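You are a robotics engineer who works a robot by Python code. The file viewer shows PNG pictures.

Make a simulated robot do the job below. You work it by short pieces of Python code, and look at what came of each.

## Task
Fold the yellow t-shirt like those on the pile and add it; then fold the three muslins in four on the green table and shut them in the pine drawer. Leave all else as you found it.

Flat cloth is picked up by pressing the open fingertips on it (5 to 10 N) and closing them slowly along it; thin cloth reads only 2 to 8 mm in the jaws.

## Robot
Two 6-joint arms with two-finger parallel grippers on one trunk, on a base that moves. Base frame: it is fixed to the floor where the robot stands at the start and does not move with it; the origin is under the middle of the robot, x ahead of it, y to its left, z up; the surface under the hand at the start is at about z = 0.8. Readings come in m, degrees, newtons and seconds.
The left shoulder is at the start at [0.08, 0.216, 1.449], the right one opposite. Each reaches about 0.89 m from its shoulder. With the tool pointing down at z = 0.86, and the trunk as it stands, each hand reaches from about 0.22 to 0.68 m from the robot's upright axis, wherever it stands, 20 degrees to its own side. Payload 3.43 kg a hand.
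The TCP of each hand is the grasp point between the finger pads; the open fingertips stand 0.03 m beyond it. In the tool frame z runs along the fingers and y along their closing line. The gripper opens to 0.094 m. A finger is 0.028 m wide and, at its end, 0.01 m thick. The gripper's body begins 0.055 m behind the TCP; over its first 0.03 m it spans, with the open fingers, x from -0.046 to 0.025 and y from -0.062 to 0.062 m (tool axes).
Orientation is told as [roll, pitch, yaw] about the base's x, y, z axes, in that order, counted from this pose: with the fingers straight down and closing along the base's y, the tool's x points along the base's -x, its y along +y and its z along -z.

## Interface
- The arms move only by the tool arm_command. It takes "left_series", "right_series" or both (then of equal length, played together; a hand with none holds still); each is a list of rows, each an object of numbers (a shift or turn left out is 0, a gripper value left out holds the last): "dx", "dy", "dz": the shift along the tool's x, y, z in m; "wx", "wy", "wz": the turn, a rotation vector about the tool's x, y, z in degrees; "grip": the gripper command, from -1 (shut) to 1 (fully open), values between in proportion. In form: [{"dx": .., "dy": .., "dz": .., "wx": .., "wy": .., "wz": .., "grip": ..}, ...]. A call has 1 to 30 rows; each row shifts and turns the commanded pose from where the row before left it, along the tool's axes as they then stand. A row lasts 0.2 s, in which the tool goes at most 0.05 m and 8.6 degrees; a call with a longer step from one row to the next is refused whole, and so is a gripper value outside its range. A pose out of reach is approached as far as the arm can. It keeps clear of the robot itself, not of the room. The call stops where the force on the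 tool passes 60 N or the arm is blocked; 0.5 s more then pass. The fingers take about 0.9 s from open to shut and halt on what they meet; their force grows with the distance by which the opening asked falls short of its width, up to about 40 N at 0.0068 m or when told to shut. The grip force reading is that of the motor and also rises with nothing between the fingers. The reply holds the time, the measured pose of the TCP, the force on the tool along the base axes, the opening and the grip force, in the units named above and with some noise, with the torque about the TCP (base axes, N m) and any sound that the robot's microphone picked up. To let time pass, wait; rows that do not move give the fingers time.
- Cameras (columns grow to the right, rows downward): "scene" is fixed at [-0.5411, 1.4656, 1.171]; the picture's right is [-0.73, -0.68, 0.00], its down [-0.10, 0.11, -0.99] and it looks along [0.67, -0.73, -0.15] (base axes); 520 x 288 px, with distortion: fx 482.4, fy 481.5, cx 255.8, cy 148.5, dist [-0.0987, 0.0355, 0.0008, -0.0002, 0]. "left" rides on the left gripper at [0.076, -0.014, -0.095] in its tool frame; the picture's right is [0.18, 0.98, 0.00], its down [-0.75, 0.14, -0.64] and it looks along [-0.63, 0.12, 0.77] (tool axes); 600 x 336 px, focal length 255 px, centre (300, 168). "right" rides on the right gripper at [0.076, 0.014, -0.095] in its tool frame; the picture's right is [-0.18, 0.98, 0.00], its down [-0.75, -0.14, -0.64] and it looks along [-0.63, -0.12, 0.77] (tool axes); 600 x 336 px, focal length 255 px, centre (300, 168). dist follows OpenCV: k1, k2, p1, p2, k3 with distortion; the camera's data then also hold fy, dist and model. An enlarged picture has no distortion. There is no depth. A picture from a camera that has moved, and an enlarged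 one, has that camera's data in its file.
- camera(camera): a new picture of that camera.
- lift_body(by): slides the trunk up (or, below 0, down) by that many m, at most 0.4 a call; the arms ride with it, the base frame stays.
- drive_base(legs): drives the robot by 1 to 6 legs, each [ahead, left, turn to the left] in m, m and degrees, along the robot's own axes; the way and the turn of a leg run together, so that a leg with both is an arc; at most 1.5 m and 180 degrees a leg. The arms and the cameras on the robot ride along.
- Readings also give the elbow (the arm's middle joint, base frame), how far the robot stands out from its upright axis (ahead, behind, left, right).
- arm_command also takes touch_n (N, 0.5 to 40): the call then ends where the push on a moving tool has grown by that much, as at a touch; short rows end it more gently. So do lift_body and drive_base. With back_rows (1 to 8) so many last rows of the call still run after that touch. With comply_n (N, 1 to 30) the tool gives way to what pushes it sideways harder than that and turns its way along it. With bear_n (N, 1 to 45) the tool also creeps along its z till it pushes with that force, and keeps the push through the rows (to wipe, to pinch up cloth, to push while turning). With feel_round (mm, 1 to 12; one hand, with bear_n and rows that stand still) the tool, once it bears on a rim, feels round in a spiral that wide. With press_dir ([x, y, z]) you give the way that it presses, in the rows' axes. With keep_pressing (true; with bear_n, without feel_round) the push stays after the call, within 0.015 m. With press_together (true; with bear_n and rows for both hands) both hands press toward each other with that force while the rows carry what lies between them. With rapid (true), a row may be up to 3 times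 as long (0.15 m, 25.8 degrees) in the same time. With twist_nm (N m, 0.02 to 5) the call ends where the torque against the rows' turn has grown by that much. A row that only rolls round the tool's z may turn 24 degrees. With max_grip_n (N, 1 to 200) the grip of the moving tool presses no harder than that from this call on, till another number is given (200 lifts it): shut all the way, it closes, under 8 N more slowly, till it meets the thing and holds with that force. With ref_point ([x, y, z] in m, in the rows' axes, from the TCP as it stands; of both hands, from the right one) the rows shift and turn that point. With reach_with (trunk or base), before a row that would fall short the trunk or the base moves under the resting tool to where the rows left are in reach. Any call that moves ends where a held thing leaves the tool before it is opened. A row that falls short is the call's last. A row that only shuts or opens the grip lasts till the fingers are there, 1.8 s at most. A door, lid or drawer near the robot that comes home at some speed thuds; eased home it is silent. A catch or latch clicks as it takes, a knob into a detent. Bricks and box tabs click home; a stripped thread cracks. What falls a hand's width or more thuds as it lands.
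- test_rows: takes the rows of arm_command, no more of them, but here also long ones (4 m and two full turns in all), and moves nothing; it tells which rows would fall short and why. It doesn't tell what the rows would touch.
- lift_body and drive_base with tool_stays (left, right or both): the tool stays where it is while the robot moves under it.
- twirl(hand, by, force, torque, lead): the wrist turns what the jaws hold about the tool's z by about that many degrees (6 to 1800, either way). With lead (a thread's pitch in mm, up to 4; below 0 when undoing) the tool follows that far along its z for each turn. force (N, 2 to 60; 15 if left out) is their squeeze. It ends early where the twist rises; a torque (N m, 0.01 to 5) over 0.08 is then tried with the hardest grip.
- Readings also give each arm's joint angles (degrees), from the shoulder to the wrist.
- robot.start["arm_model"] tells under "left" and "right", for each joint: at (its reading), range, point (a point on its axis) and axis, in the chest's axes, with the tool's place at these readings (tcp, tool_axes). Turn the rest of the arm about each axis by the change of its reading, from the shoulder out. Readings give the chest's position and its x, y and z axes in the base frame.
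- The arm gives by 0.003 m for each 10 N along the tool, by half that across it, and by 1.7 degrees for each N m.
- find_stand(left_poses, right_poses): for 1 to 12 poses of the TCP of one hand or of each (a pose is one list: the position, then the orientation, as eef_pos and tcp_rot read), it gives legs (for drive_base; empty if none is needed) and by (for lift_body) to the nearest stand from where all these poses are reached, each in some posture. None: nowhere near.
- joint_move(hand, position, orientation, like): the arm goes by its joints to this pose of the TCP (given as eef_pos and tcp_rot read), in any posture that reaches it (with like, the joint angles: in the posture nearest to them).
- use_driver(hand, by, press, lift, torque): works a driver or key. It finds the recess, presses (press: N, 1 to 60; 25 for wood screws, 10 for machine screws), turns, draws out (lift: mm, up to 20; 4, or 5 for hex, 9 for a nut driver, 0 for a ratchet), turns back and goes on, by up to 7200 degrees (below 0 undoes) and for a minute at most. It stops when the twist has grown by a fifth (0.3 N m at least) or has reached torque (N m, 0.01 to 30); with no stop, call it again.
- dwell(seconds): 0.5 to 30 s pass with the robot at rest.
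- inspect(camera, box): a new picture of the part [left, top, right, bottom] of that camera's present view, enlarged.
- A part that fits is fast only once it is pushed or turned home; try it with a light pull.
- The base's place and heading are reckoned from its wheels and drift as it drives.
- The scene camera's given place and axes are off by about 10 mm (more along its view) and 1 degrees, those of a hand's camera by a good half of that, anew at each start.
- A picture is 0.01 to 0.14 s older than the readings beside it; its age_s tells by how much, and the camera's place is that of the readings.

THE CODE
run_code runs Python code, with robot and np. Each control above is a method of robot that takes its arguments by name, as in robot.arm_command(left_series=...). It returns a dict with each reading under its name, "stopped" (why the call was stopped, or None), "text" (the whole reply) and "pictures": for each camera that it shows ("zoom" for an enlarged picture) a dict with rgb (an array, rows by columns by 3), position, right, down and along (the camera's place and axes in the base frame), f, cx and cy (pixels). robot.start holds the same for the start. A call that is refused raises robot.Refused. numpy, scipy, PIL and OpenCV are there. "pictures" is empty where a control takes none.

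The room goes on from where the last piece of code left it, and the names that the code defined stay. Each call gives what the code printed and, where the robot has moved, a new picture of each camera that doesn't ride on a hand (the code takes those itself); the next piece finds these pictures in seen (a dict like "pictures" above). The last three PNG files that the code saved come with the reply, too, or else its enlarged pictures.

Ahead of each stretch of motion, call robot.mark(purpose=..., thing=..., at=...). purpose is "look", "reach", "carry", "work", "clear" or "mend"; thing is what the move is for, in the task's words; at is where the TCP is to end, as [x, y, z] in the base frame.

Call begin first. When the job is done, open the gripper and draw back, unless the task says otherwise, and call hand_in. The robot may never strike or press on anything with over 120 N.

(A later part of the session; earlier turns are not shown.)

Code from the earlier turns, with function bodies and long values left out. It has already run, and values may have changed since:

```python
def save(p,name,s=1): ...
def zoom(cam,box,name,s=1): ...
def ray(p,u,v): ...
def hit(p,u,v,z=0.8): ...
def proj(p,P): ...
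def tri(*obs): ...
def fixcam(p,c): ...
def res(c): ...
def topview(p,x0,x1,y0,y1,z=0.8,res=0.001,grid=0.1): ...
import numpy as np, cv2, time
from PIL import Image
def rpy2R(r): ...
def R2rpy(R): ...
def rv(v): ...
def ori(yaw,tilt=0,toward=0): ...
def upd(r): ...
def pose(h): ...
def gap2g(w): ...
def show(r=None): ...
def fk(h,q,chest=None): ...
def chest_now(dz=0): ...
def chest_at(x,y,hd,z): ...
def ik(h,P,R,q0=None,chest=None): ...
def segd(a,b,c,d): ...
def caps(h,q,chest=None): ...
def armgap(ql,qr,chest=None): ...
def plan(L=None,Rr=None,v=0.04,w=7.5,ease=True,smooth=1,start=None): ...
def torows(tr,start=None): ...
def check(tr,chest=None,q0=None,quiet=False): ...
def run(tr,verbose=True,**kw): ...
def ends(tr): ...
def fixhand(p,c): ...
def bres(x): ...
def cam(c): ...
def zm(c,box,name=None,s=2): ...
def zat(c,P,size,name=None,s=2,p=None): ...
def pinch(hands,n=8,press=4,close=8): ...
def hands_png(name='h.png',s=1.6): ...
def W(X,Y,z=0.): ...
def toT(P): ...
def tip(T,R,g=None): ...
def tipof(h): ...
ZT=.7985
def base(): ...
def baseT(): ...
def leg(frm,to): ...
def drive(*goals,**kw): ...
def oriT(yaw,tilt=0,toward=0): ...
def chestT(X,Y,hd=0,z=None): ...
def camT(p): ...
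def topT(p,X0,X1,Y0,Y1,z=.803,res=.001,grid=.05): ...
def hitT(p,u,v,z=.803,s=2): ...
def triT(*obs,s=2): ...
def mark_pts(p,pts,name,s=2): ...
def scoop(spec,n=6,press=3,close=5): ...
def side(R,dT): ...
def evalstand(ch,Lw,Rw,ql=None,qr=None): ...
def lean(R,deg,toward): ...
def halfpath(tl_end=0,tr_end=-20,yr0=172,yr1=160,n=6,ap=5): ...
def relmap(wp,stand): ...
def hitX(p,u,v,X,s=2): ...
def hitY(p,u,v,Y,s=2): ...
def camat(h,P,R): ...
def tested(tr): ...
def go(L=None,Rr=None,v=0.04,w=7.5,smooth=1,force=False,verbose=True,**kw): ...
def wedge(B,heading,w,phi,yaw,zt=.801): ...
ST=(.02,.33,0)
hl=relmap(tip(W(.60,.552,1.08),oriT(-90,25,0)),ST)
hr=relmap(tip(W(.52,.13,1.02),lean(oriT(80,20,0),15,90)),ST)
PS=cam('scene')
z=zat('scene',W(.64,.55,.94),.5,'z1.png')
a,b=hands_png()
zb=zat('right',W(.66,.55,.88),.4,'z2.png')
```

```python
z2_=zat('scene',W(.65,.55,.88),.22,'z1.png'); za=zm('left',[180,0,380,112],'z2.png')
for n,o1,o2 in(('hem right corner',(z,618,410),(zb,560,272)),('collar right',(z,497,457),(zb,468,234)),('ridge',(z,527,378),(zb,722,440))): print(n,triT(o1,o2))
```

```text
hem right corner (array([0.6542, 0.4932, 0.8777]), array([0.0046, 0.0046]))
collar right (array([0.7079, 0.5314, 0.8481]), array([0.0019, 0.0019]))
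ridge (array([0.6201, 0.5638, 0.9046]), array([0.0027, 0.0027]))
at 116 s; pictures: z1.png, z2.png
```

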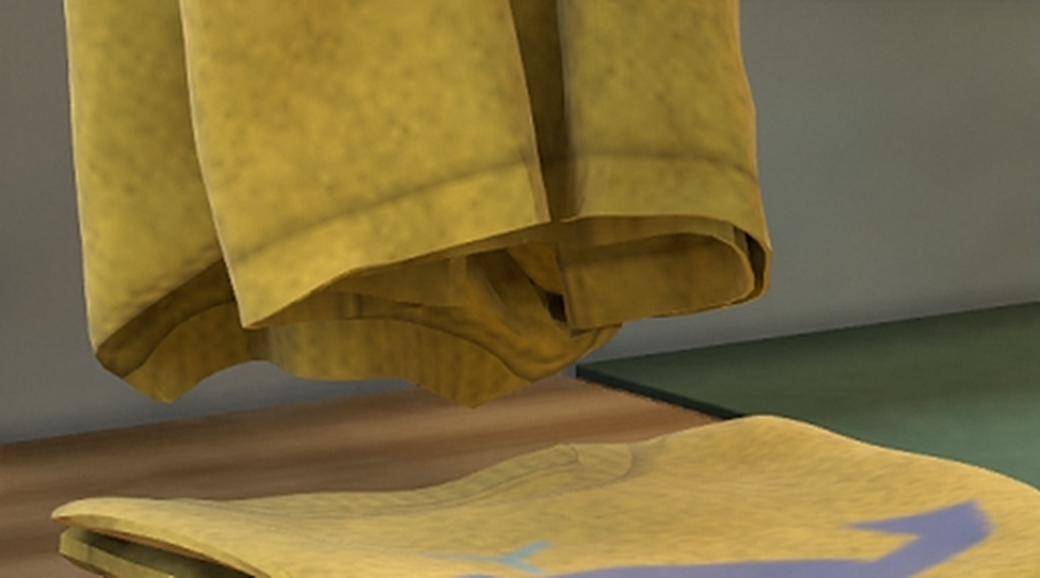

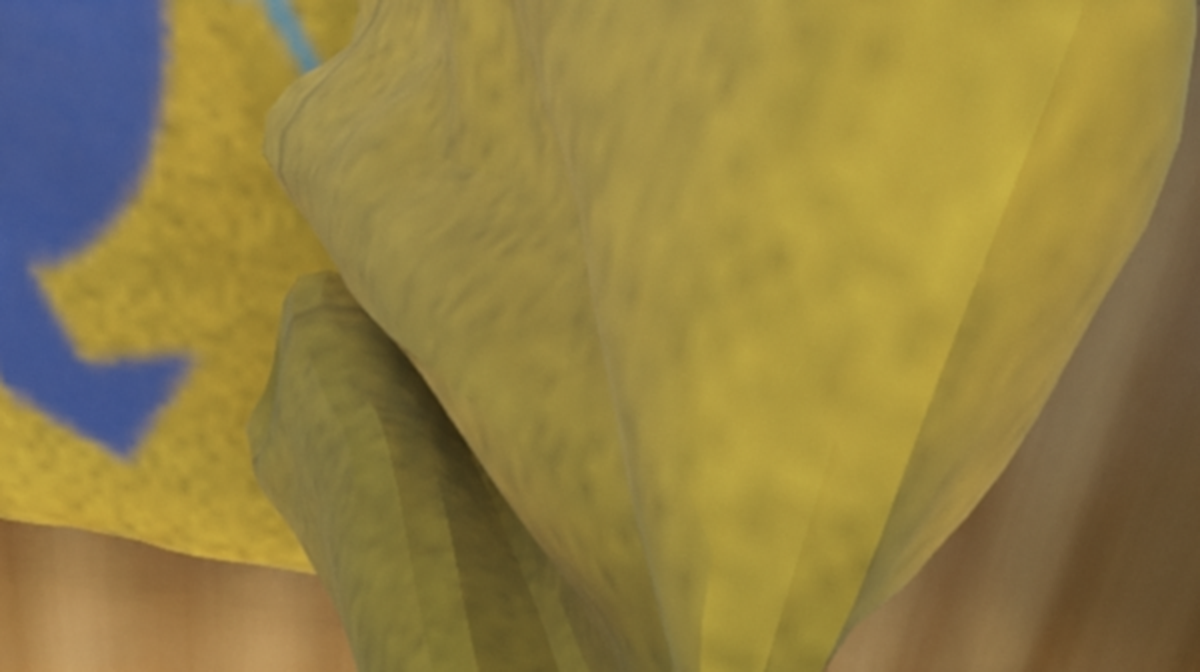

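```python
Lw=[tip(W(.695,.556,1.062),oriT(-90,42,0)),tip(W(.738,.556,1.036),oriT(-90,52,0)),tip(W(.738,.556,1.024),oriT(-90,52,0)),tip(W(.66,.556,.99),oriT(-90,54,0)),tip(W(.597,.556,.945),oriT(-90,58,0))]
r=go(Lw,None,v=.015,w=6)
z=zat('scene',W(.64,.55,.9),.4,'z1.png'); a,b=hands_png(); zb=zat('right',W(.66,.55,.88),.4,'z2.png')
```

```text
left rows 23 bad [] err [0. 0.] qmin [   0.   -9.    0.   81.    0. -103.  -92.] qmax [  1.  34.   0.  99.   2. -32. -91.] step 7.0 lowest link 0.977
arm gap 0.321 at 22
left [0.6487 0.4627 0.9613] [57.8, -0.1, -98.8] F [-0.7, -2.4, -1.7] gap 0.0062 5.4 q [0.9, -9.1, 0.0, 99.2, 1.9, -32.2, -92.1]
right [0.5238 0.046  1.0472] [-17.3, -18.1, 71.4] F [-1.6, -0.1, -1.0] gap 0.08 0.1 q [7.5, 1.5, 0.0, 118.0, 16.7, -100.2, -78.9]
t 121.4 base [0.0707, 0.3295, -8.8] chest [0.0721, 0.3274, 1.4709] out [0.58, 0.37, 0.33, 0.33]
  > left joints allow a turn about the tool's z of: [80.0, -260.0]
  > stops so far: 1
wall 70.0
at 122 s; pictures: scene, z1.png, h.png, z2.png
```

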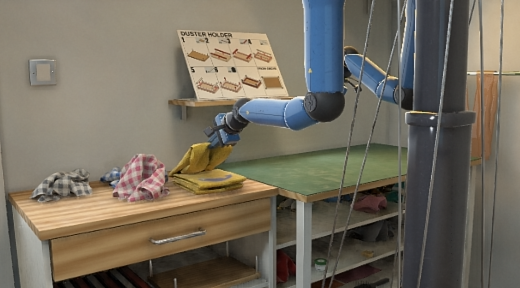

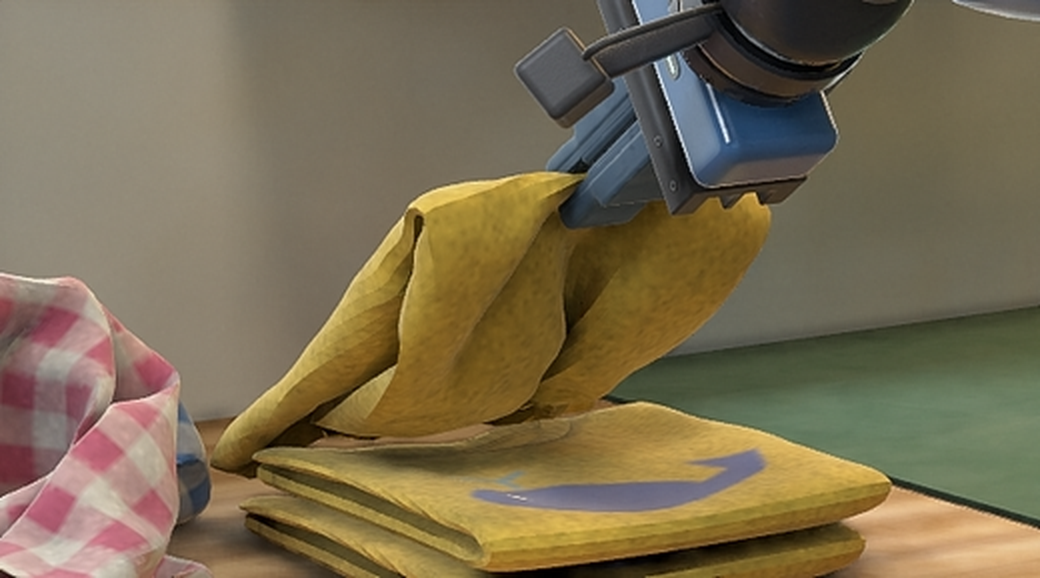

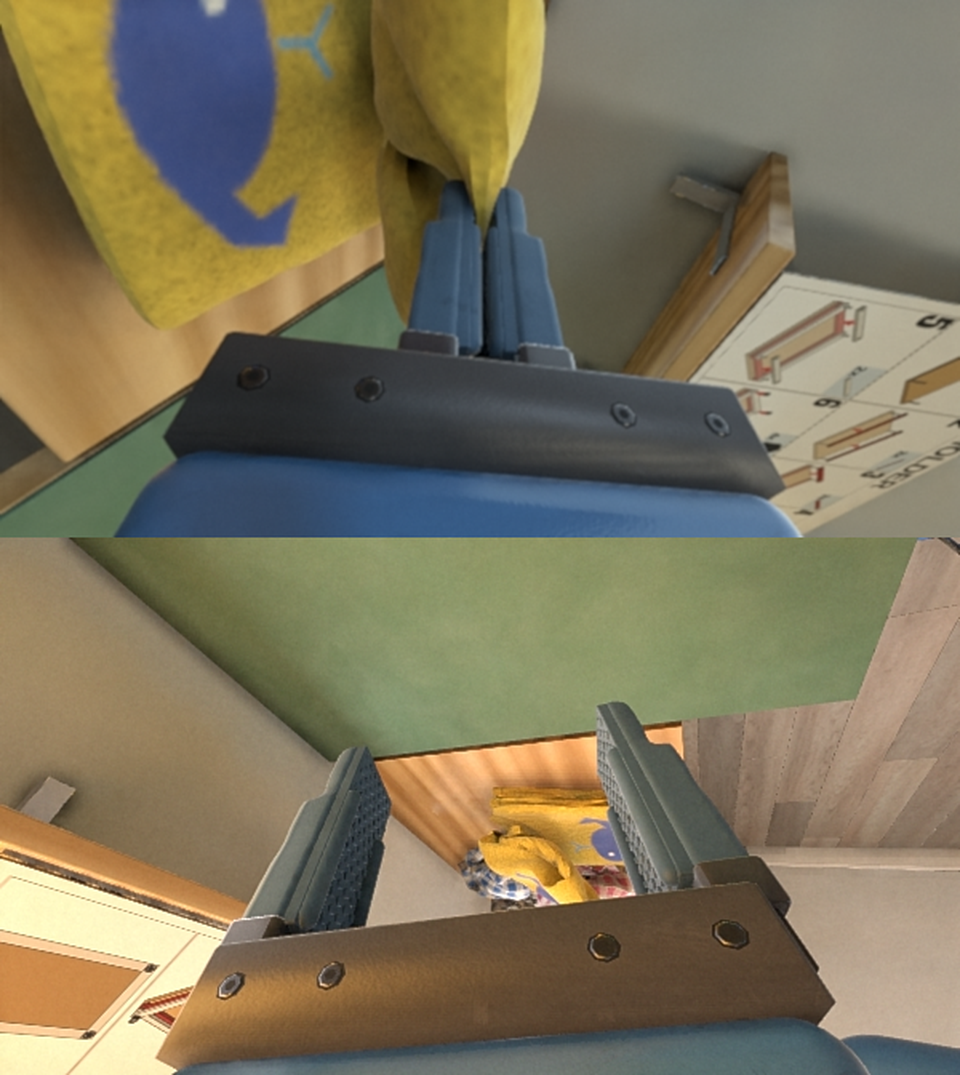

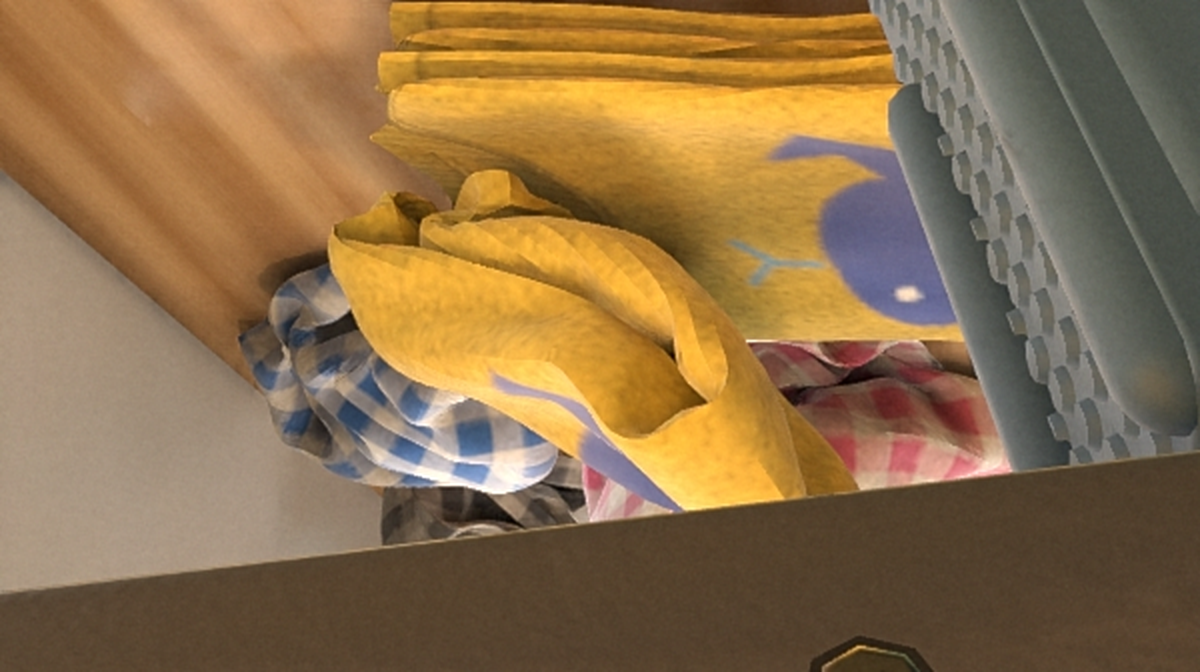

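```python
Lw=[tip(W(.555,.553,.90),oriT(-90,62,0)),tip(W(.534,.552,.866),oriT(-90,66,0))]
r=go(Lw,None,v=.012,w=6)
z=zat('scene',W(.62,.55,.86),.36,'z1.png'); zb=zat('right',W(.62,.55,.86),.4,'z2.png')
```

```text
left rows 10 bad [] err [0. 0.] qmin [  0. -16.   0.  84.   2. -29. -99.] qmax [  1. -10.   0.  98.   9.  -3. -92.] step 4.0 lowest link 0.881
arm gap 0.321 at 0
left [0.5843 0.4688 0.8784] [65.6, 0.0, -98.6] F [-0.3, -2.0, 0.4] gap 0.0062 4.8 q [0.1, -15.9, 0.0, 84.8, 1.2, -3.2, -91.3]
right [0.5237 0.0459 1.0472] [-17.3, -18.1, 71.4] F [-1.7, 0.0, -1.0] gap 0.08 0.2 q [7.5, 1.5, 0.0, 118.0, 16.7, -100.2, -78.9]
t 123.9 base [0.0707, 0.3295, -8.8] chest [0.072, 0.3274, 1.4709] out [0.55, 0.37, 0.33, 0.33]
  > left joints allow a turn about the tool's z of: [100.0, -280.0]
  > stops so far: 1
wall 27.5
at 124 s; pictures: scene, z1.png, z2.png
```

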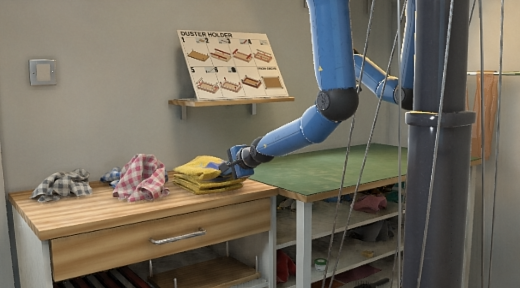

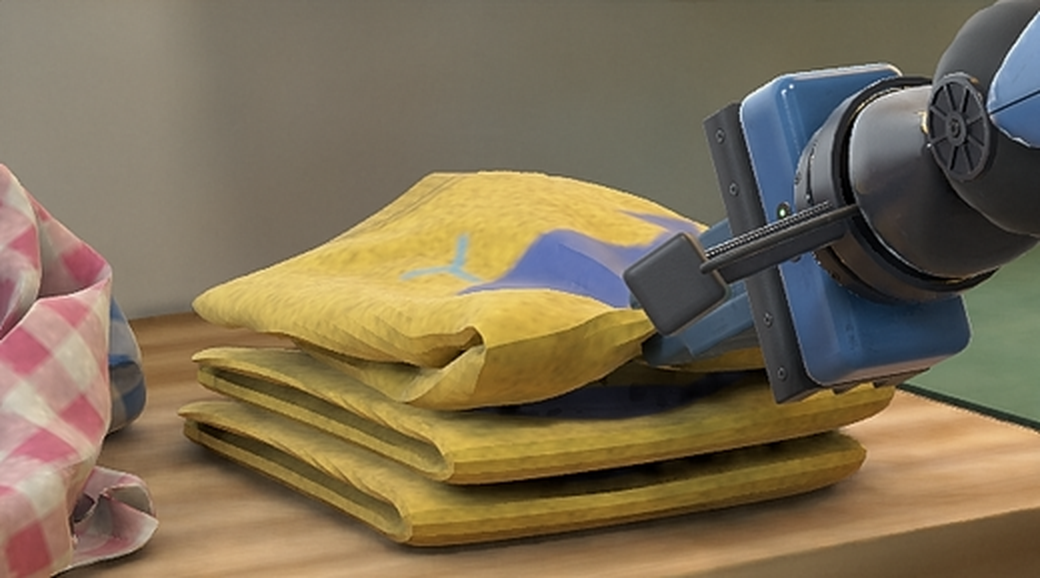

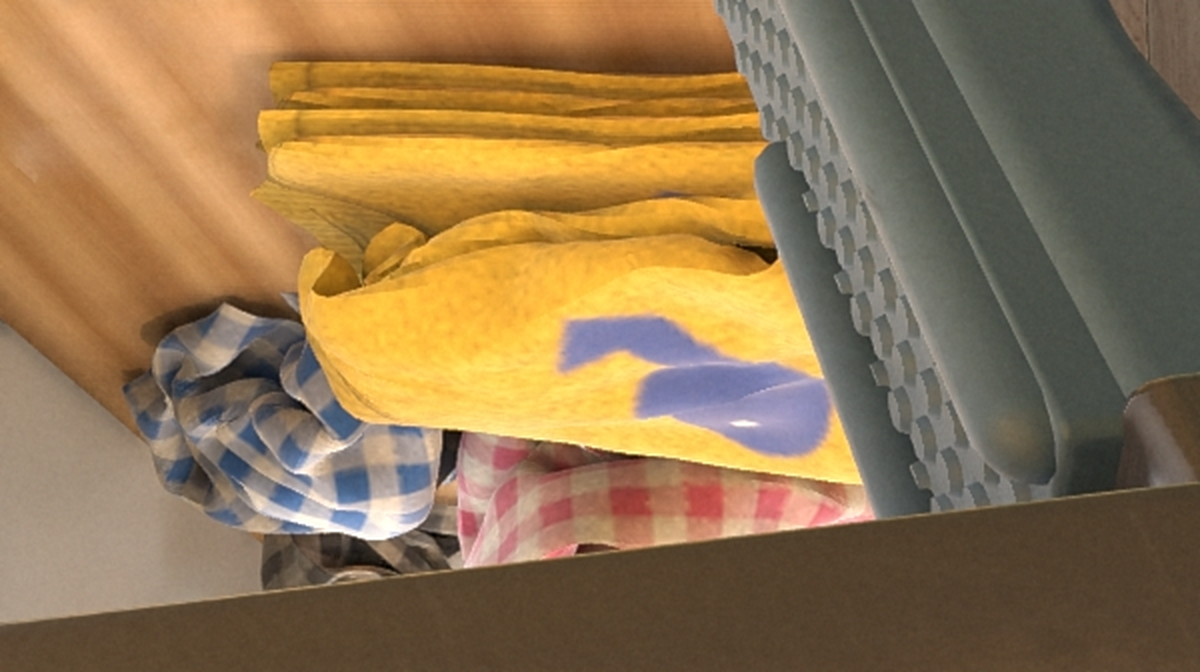

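```python
robot.mark(purpose='clear',thing='yellow t-shirt',at=W(.47,.58,1.05).tolist())
Lw=[tip(W(.535,.552,.869),oriT(-90,66,0),gap2g(.026)),tip(W(.485,.552,.876),oriT(-90,64,0),gap2g(.03)),tip(W(.47,.57,.95),oriT(-60,40,0),gap2g(.06)),tip(W(.53,.58,1.03),oriT(-10,12,0),1.)]
r=go(Lw,None,v=[.002,.015,.04,.04],w=7.5)
z=zat('scene',W(.62,.55,.86),.36,'z1.png'); a,b=hands_png()
Image.fromarray(topT(a,.42,.82,.35,.8,z=.86,res=.0005)).save('t1.png')
```

```text
left rows 19 bad [] err [0. 0.] qmin [   0.  -25.    0.   85.   -2. -111.  -96.] qmax [  4.   9.   0. 122.   6.  -3. -14.] step 10.0 lowest link 0.883
arm gap 0.321 at 18
left [0.6047 0.4945 1.0587] [2.2, -11.9, -18.6] F [-2.2, 0.1, 0.9] gap 0.0924 0.0 q [4.3, 8.9, 0.0, 113.9, 0.8, -110.6, -13.7]
right [0.5239 0.046  1.0472] [-17.3, -18.1, 71.4] F [-1.6, -0.1, -1.0] gap 0.08 0.0 q [7.5, 1.5, 0.0, 118.0, 16.7, -100.2, -78.9]
t 128.0 base [0.0707, 0.3296, -8.8] chest [0.0722, 0.3275, 1.4709] out [0.55, 0.37, 0.33, 0.33]
  > left joints allow a turn about the tool's z of: [150.0, -180.0]
  > stops so far: 1
wall 20.8
at 128 s; pictures: scene, z1.png, h.png, t1.png
```

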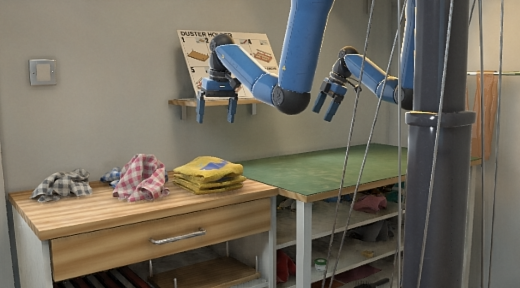

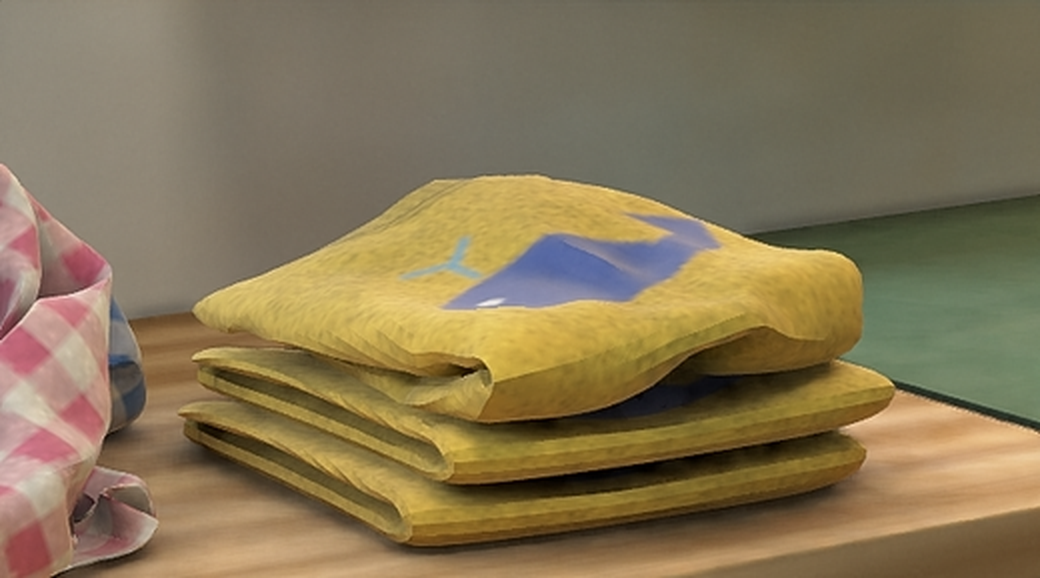

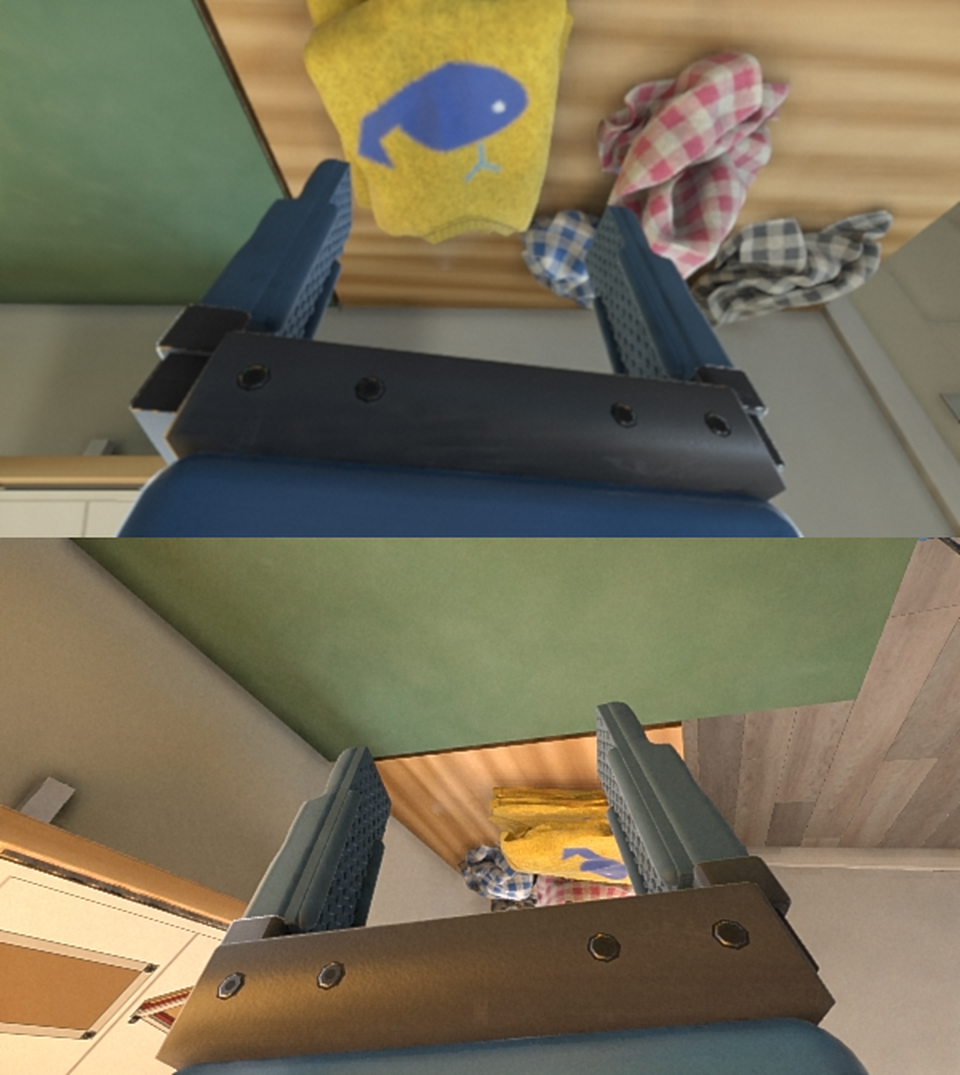

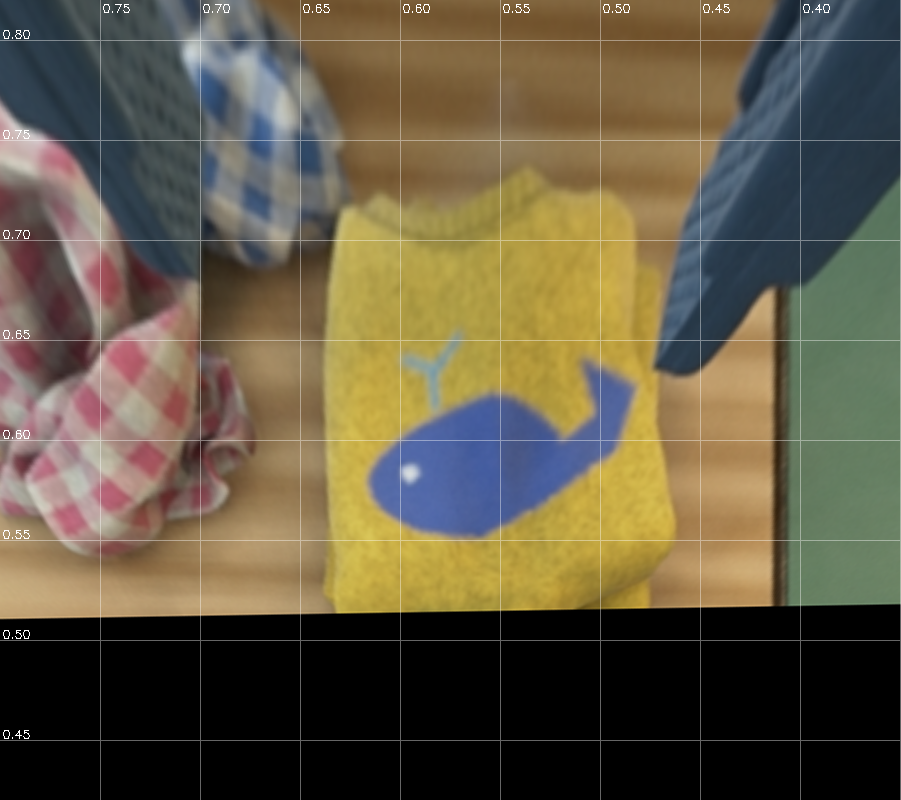

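```python
za=zm('left',[170,0,400,160],'z2.png'); zb=zat('right',W(.62,.55,.86),.35,'z3.png')
for n,o1,o2 in(('whale top',(z,553,235),(a,439/.8,151/.8)),('eye',(z,490,302),(a,499/.8,106/.8)),('spout',(z,458,262),(a,482/.8,163/.8)),('tail',(z,628,215),(a,391/.8,167/.8)),('neck r',(z,435,181),(a,433/.8,242/.8)),('shoulder l',(z,195,303),(a,527/.8,232/.8)),('fold r',(z,858,270),(a,304/.8,52/.8))): print(n,triT(o1,o2))
```

```text
whale top (array([0.6037, 0.5496, 0.8841]), array([0.002, 0.002]))
eye (array([0.5748, 0.5926, 0.8705]), array([0.0024, 0.0024]))
spout (array([0.6181, 0.5808, 0.8771]), array([0.0034, 0.0034]))
tail (array([0.6177, 0.5113, 0.8849]), array([0.003, 0.003]))
neck r (array([0.7001, 0.5396, 0.8892]), array([0.0007, 0.0007]))
shoulder l (array([0.7208, 0.6293, 0.8536]), array([0.0029, 0.0029]))
fold r (array([0.5406, 0.4659, 0.8698]), array([0.0028, 0.0028]))
at 128 s; pictures: z2.png, z3.png
```

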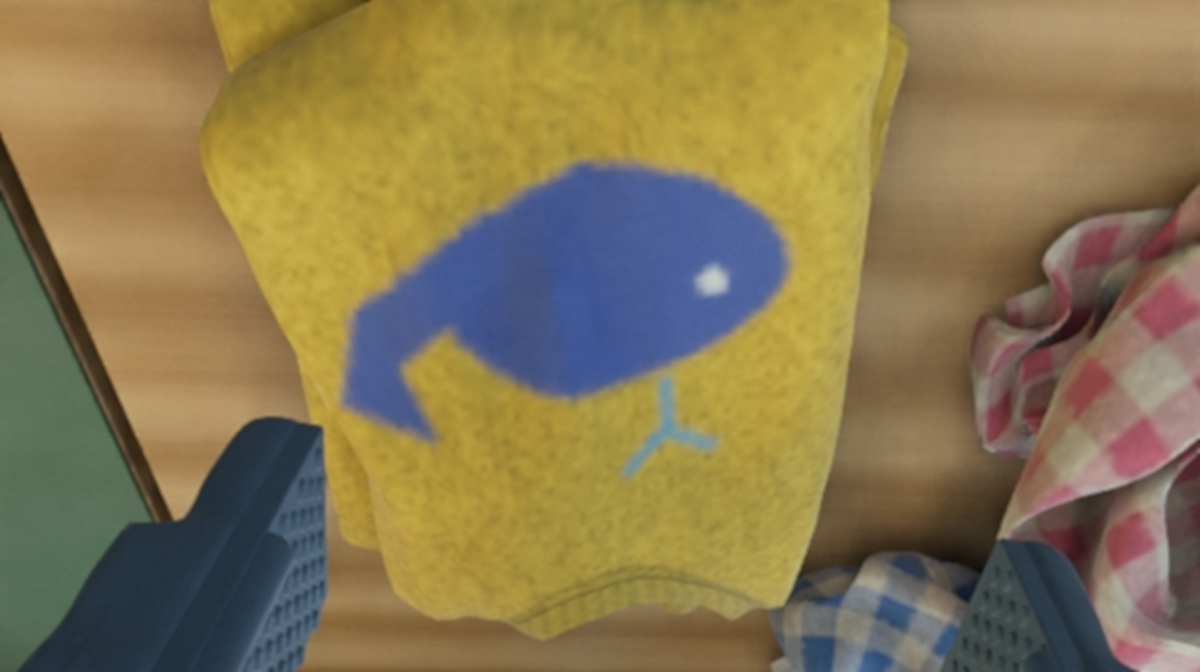

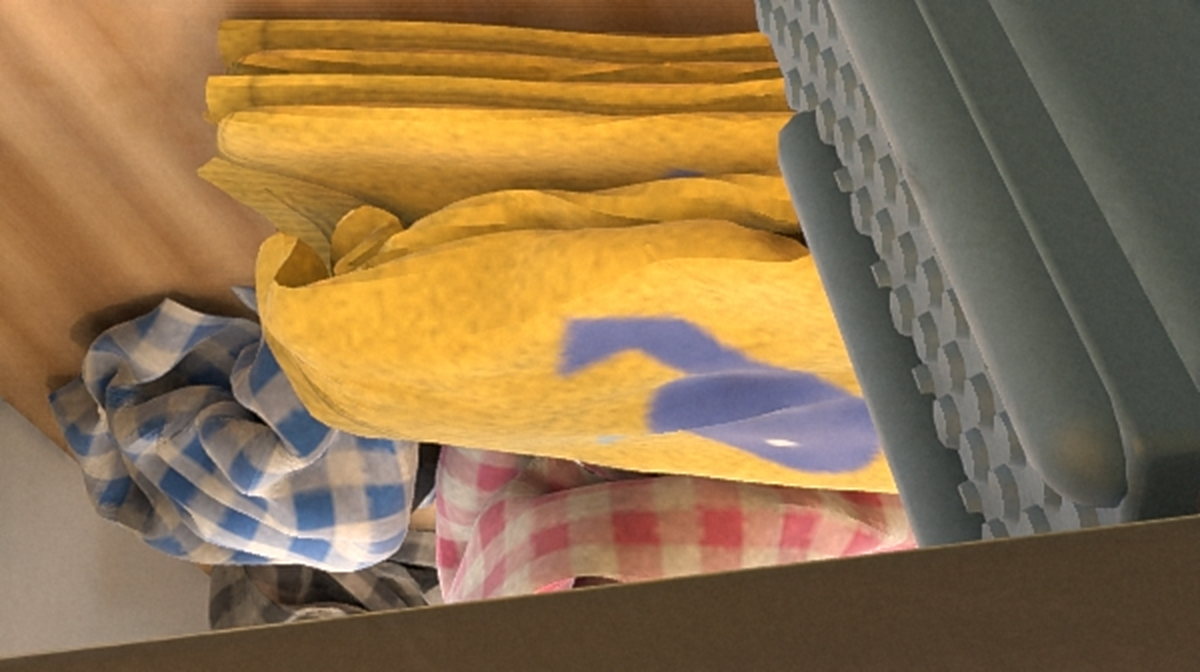

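```python
print('left corner bottom',hitY(z,485,420,.625),'right bottom',hitY(z,845,358,.47), 'pile front top',hitY(z,453,455,.64))
ST=(.03,.55,0)
robot.mark(purpose='mend',thing='yellow t-shirt: take the fold by both corners and lay it flat',at=W(.52,.607,.875).tolist())
hl=tip(W(.46,.612,.915),oriT(-90,40,0),gap2g(.056)); hr=tip(W(.47,.482,.915),oriT(90,40,0),gap2g(.056))
Lw=[hl,wedge((.515,.607),0,.056,45,-90,.842),tip(W(.62,.612,1.0),oriT(-90,35,0)),tip(W(.69,.612,1.07),oriT(-90,25,0)),tip(W(.735,.612,1.025),oriT(-90,45,0)),tip(W(.536,.612,.862),oriT(-90,60,0))]
Rw=[hr,wedge((.535,.487),0,.056,45,90,.842),tip(W(.62,.487,1.0),oriT(90,35,0)),tip(W(.69,.487,1.07),oriT(90,25,0)),tip(W(.735,.487,1.025),oriT(90,45,0)),tip(W(.536,.487,.862),oriT(90,60,0))]
ql=[-20,0,0,110,-30,-60,-60];qr=[-20,0,0,110,-30,-60,-60];ch=chestT(*ST)
for l,r_ in zip(Lw,Rw):
    ql,e1,_=ik('left',l[0],l[1],ql,ch); qr,e2,_=ik('right',r_[0],r_[1],qr,ch); print(ql.round(),qr.round(),round(e1),round(e2),round(armgap(ql,qr,ch),3))
```

```text
left corner bottom [0.5199 0.625  0.8432] right bottom [0.5386 0.47   0.8398] pile front top [0.515  0.64   0.8347]
[-38. -17.   0. 110. -26. -62. -47.] [-35. -16.   0. 109. -25. -62. -49.] 0 0 0.03
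[-32.  -7.   0.  90. -30. -47. -45.] [-29.  -5.   0.  88. -28. -46. -48.] 0 0 0.022
[-22.   9.   0. 101. -13. -77. -69.] [-22.   9.   0. 101. -13. -77. -69.] 0 0 0.025
[-18.  29.   0.  89.  -7. -93. -74.] [-18.  28.   0.  89.  -7. -93. -74.] 0 0 0.025
[-19.  22.   0.  83. -15. -62. -70.] [-18.  21.   0.  83. -15. -62. -70.] 0 0 0.025
[-35.  -9.   0.  82. -61. -34. -15.] [-34.  -9.   0.  82. -61. -34. -15.] 0 0 0.025
at 128 s; pictures: none, as the robot has not moved
```

```python
def splay(R,deg): return R@rv([0,deg,0])   # about the closing line; below 0 the wrist goes to the camera's side
SP=-8
t_=splay(oriT(-90,40,0),SP); print(toT(t_[:,2]))
hl=tip(W(.455,.612,.925),splay(oriT(-90,40,0),SP),gap2g(.056)); hr=tip(W(.465,.482,.925),splay(oriT(90,40,0),SP),gap2g(.056))
r=go([relmap(hl,ST)],[relmap(hr,ST)])
r=drive(ST)
z=zat('scene',W(.58,.55,.88),.4,'z1.png'); a,b=hands_png()
Image.fromarray(np.hstack([topT(a,.42,.8,.4,.7,z=.858,res=.0005),topT(b,.42,.8,.4,.7,z=.858,res=.0005)])).save('t1.png')
```

```text
[ 0.6365 -0.1392 -0.7586]
left rows 13 bad [] err [0. 0.] qmin [ -32.  -20.    0.  114.  -15. -107.  -57.] qmax [  2.   6.   0. 120.  -1. -56. -18.] step 5.0 lowest link 0.989
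right rows 13 bad [] err [0. 0.] qmin [-30. -19.   0. 114. -14. -96. -79.] qmax [  5.  -1.   0. 120.  15. -56. -59.] step 4.0 lowest link 0.989
arm gap 0.064 at 12
left [0.4817 0.333  0.9483] [40.3, -6.1, -104.2] F [-0.1, 0.1, 0.9] gap 0.0566 0.1 q [-31.6, -20.4, 0.0, 114.4, -14.7, -55.8, -57.7]
right [0.4702 0.1951 0.9476] [-40.5, -6.0, 86.3] F [0.1, -0.7, -0.6] gap 0.0577 0.1 q [-30.0, -19.5, 0.0, 113.6, -14.3, -55.5, -58.7]
t 131.1 base [0.0707, 0.3295, -8.8] chest [0.0721, 0.3273, 1.4709] out [0.46, 0.37, 0.33, 0.33]
  > left joints allow a turn about the tool's z of: [110.0, -230.0]
  > right joints allow a turn about the tool's z of: [230.0, -110.0]
  > stops so far: 1
wall 3.7
left [0.5232 0.5487 0.948 ] [40.3, -6.3, -103.9] F [-2.2, -1.7, 0.1] gap 0.0566 0.1 q [-31.6, -20.4, 0.0, 114.4, -14.7, -55.8, -57.6]
right [0.5124 0.4106 0.9479] [-40.4, -5.9, 86.5] F [0.3, -0.4, -0.2] gap 0.0577 0.1 q [-29.9, -19.5, 0.0, 113.6, -14.2, -55.6, -58.8]
t 133.4 base [0.1122, 0.5408, -8.3] chest [0.114, 0.5427, 1.4709] out [0.46, 0.36, 0.33, 0.37]
  > stops so far: 1
baseT [0.0291 0.5515 0.4   ]
at 133 s; pictures: scene, z1.png, h.png, t1.png
```

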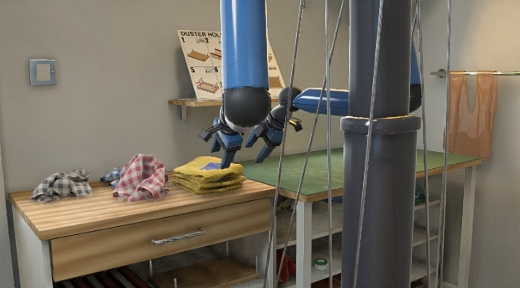

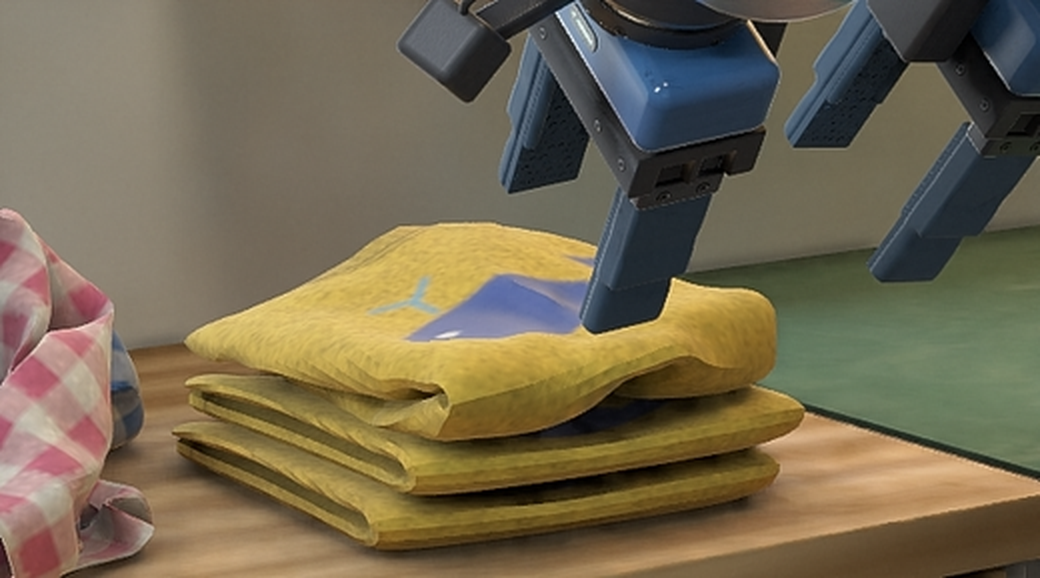

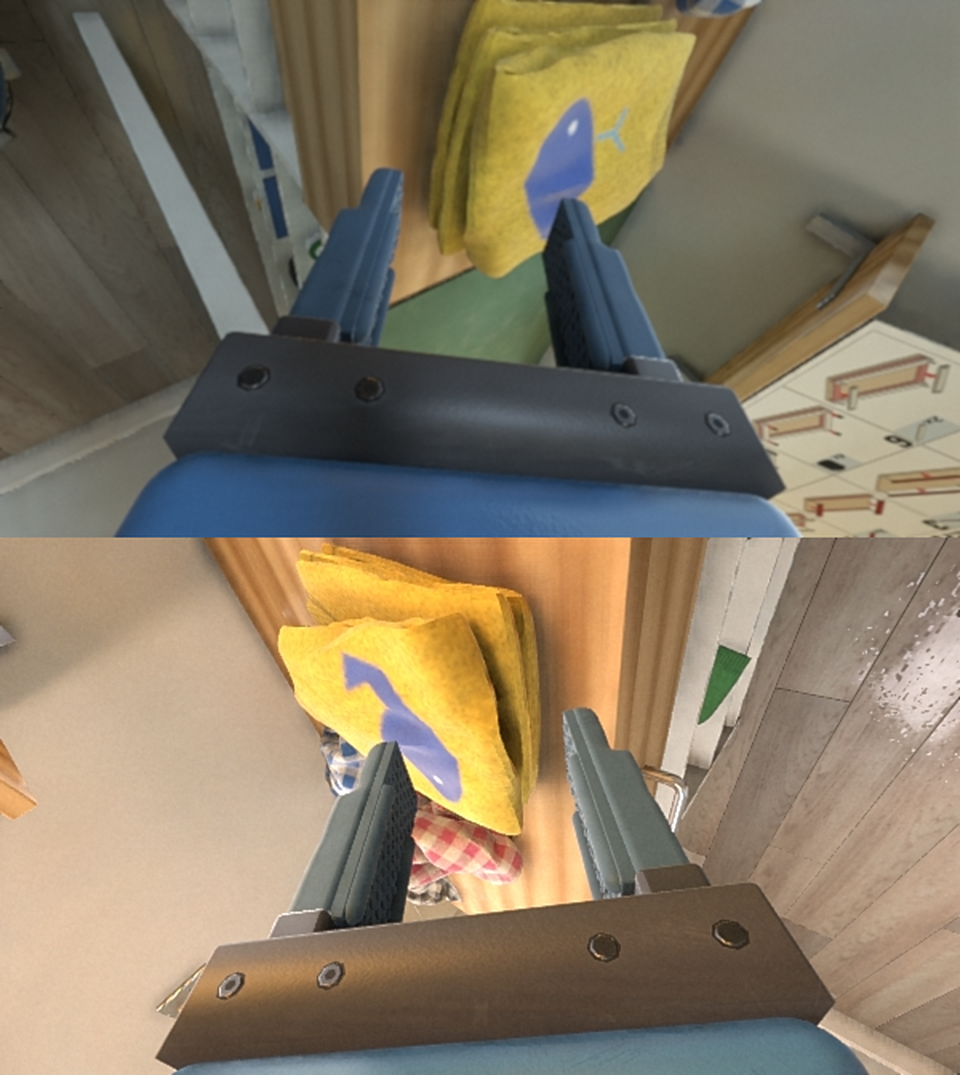

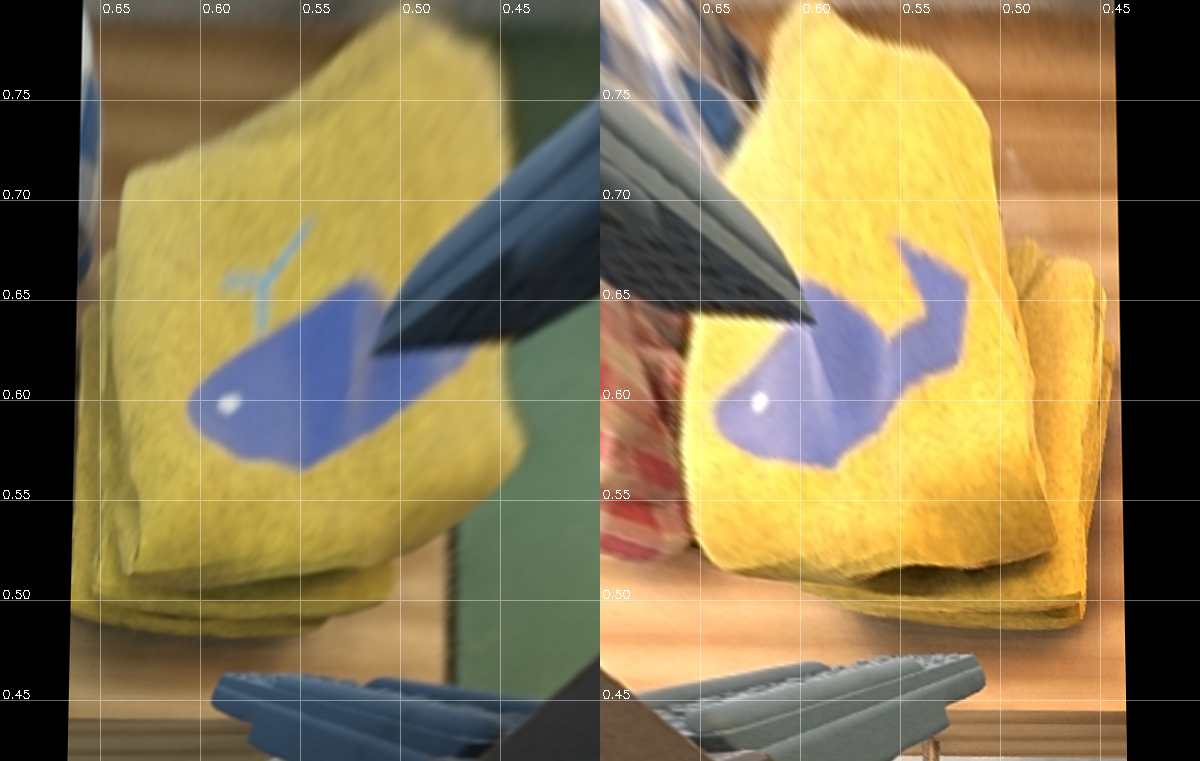

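```python
def wg(X,Y,w,phi,yaw,g=None,zt=.844):
    P,R,gg=wedge((X,Y),0,w,phi,yaw,zt); T=P+.03*R[:,2]; return tip(T,splay(R,SP),gg if g is None else g)
up=lambda w,dz:(w[0]+[0,0,dz],)+tuple(w[1:])
eL,eR=.512,.519
Lw=[up(wg(eL-.012,.613,.056,36,-90),.015),wg(eL-.006,.613,.056,36,-90),wg(eL+.01,.613,.042,36,-90,gap2g(.036)),wg(eL+.022,.613,.027,38,-90,gap2g(.021)),wg(eL+.03,.613,.014,42,-90,-1.)]
Rw=[up(wg(eR-.012,.493,.056,36,90),.015),wg(eR-.006,.493,.056,36,90),wg(eR+.01,.493,.042,36,90,gap2g(.036)),wg(eR+.022,.493,.027,38,90,gap2g(.021)),wg(eR+.03,.493,.014,42,90,-1.)]
r=go(Lw,Rw,v=[.03,.012,.005,.005,.005])
z=zat('scene',W(.58,.55,.88),.36,'z1.png'); a,b=hands_png()
```

```text
left rows 10 bad [] err [0. 0.] qmin [-29. -16.   0.  88. -12. -55. -67.] qmax [-23.  -5.   0. 109.  -8. -41. -61.] step 6.0 lowest link 0.915
right rows 10 bad [] err [0. 0.] qmin [-27. -15.   0.  88. -12. -55. -67.] qmax [-22.  -5.   0. 108.  -7. -41. -62.] step 6.0 lowest link 0.915
arm gap 0.053 at 4
left [0.6129 0.5279 0.8765] [42.3, -5.6, -104.3] F [-2.5, -0.2, 2.6] gap 0.0078 22.7 q [-24.1, -6.1, 0.0, 88.4, -12.5, -41.0, -63.3]
right [0.6008 0.4004 0.8765] [-42.4, -6.4, 86.8] F [0.0, 0.6, 0.5] gap 0.0074 21.6 q [-22.6, -5.6, 0.0, 87.7, -11.0, -40.4, -64.4]
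t 136.1 base [0.1121, 0.5405, -8.4] chest [0.1121, 0.5397, 1.471] out [0.53, 0.36, 0.33, 0.37]
  > left joints allow a turn about the tool's z of: [110.0, -230.0]
  > right joints allow a turn about the tool's z of: [230.0, -110.0]
  > stops so far: 1
wall 23.7
at 136 s; pictures: scene, z1.png, h.png
```

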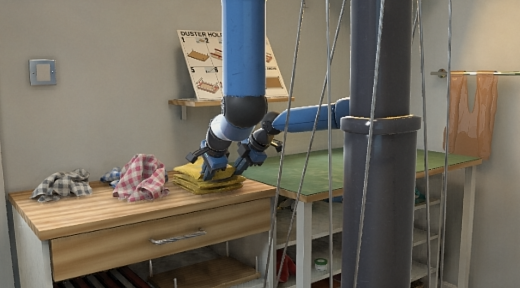

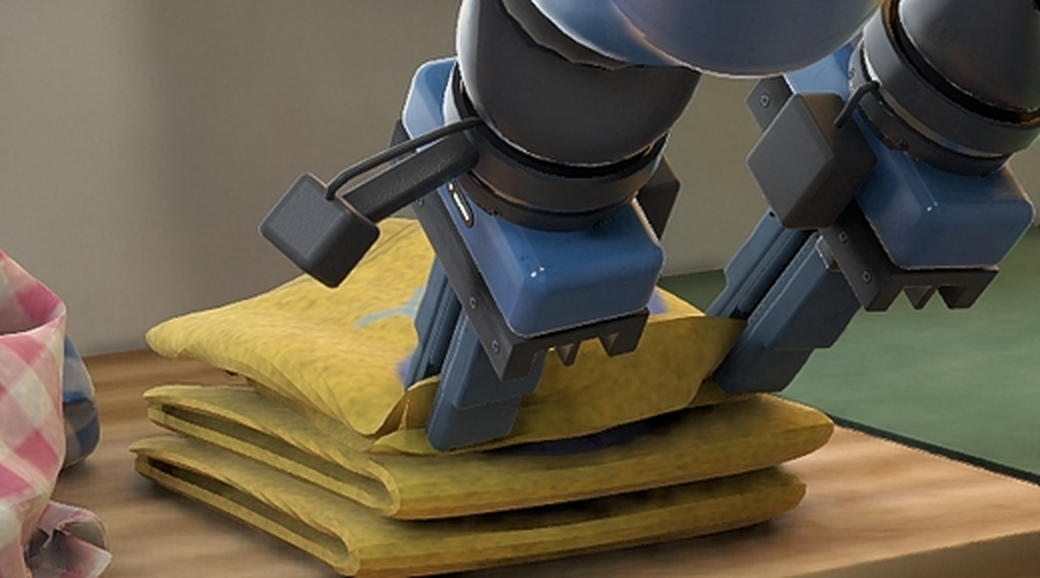

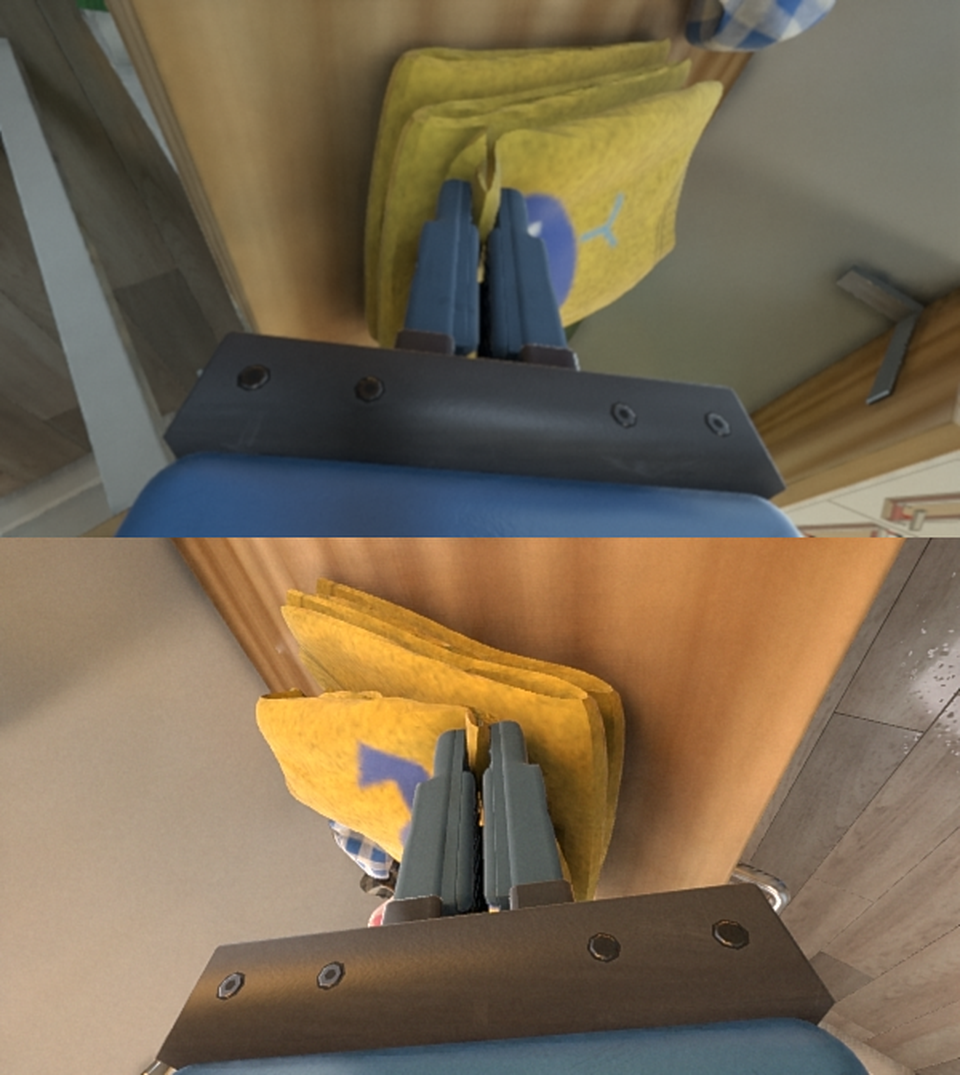

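```python
print(toT(tipof('left')),toT(tipof('right')))
def pair(X,z,tilt,Yc=.553,half=.064,g=None): return tip(W(X,Yc+half,z),splay(oriT(-90,tilt,0),SP),g),tip(W(X,Yc-half,z),splay(oriT(90,tilt,0),SP),g)
ws=[pair(.56,.92,42,half=.062),pair(.62,1.01,32),pair(.675,1.075,18,half=.065)]
r=go([w[0] for w in ws],[w[1] for w in ws],v=.025)
z=zat('scene',W(.66,.55,.95),.45,'z1.png'); a,b=hands_png()
```

```text
[0.5459 0.6104 0.8544] [0.5532 0.4911 0.8545]
left rows 12 bad [] err [0. 0.] qmin [ -23.   -6.    0.   89.  -11. -100.  -77.] qmax [-14.  30.   0. 103.   4. -45. -66.] step 6.0 lowest link 0.94
right rows 12 bad [] err [0. 0.] qmin [ -23.   -6.    0.   89.  -10. -100.  -76.] qmax [-13.  30.   0. 103.   4. -45. -66.] step 6.0 lowest link 0.939
arm gap 0.055 at 0
left [0.7541 0.5156 1.1022] [18.1, -7.9, -100.9] F [-1.8, -2.5, 0.0] gap 0.0074 21.7 q [-13.2, 29.8, 0.0, 88.9, 4.1, -99.5, -76.7]
right [0.7327 0.3788 1.1022] [-18.1, -7.1, 83.9] F [0.0, 1.8, -3.0] gap 0.007 20.6 q [-13.7, 29.8, 0.0, 89.1, 3.2, -99.7, -76.4]
t 139.0 base [0.1121, 0.5405, -8.4] chest [0.1134, 0.5395, 1.4709] out [0.67, 0.36, 0.33, 0.37]
  > left joints allow a turn about the tool's z of: [90.0, -240.0]
  > right joints allow a turn about the tool's z of: [240.0, -90.0]
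  > stops so far: 1
wall 46.6
at 140 s; pictures: scene, z1.png, h.png
```

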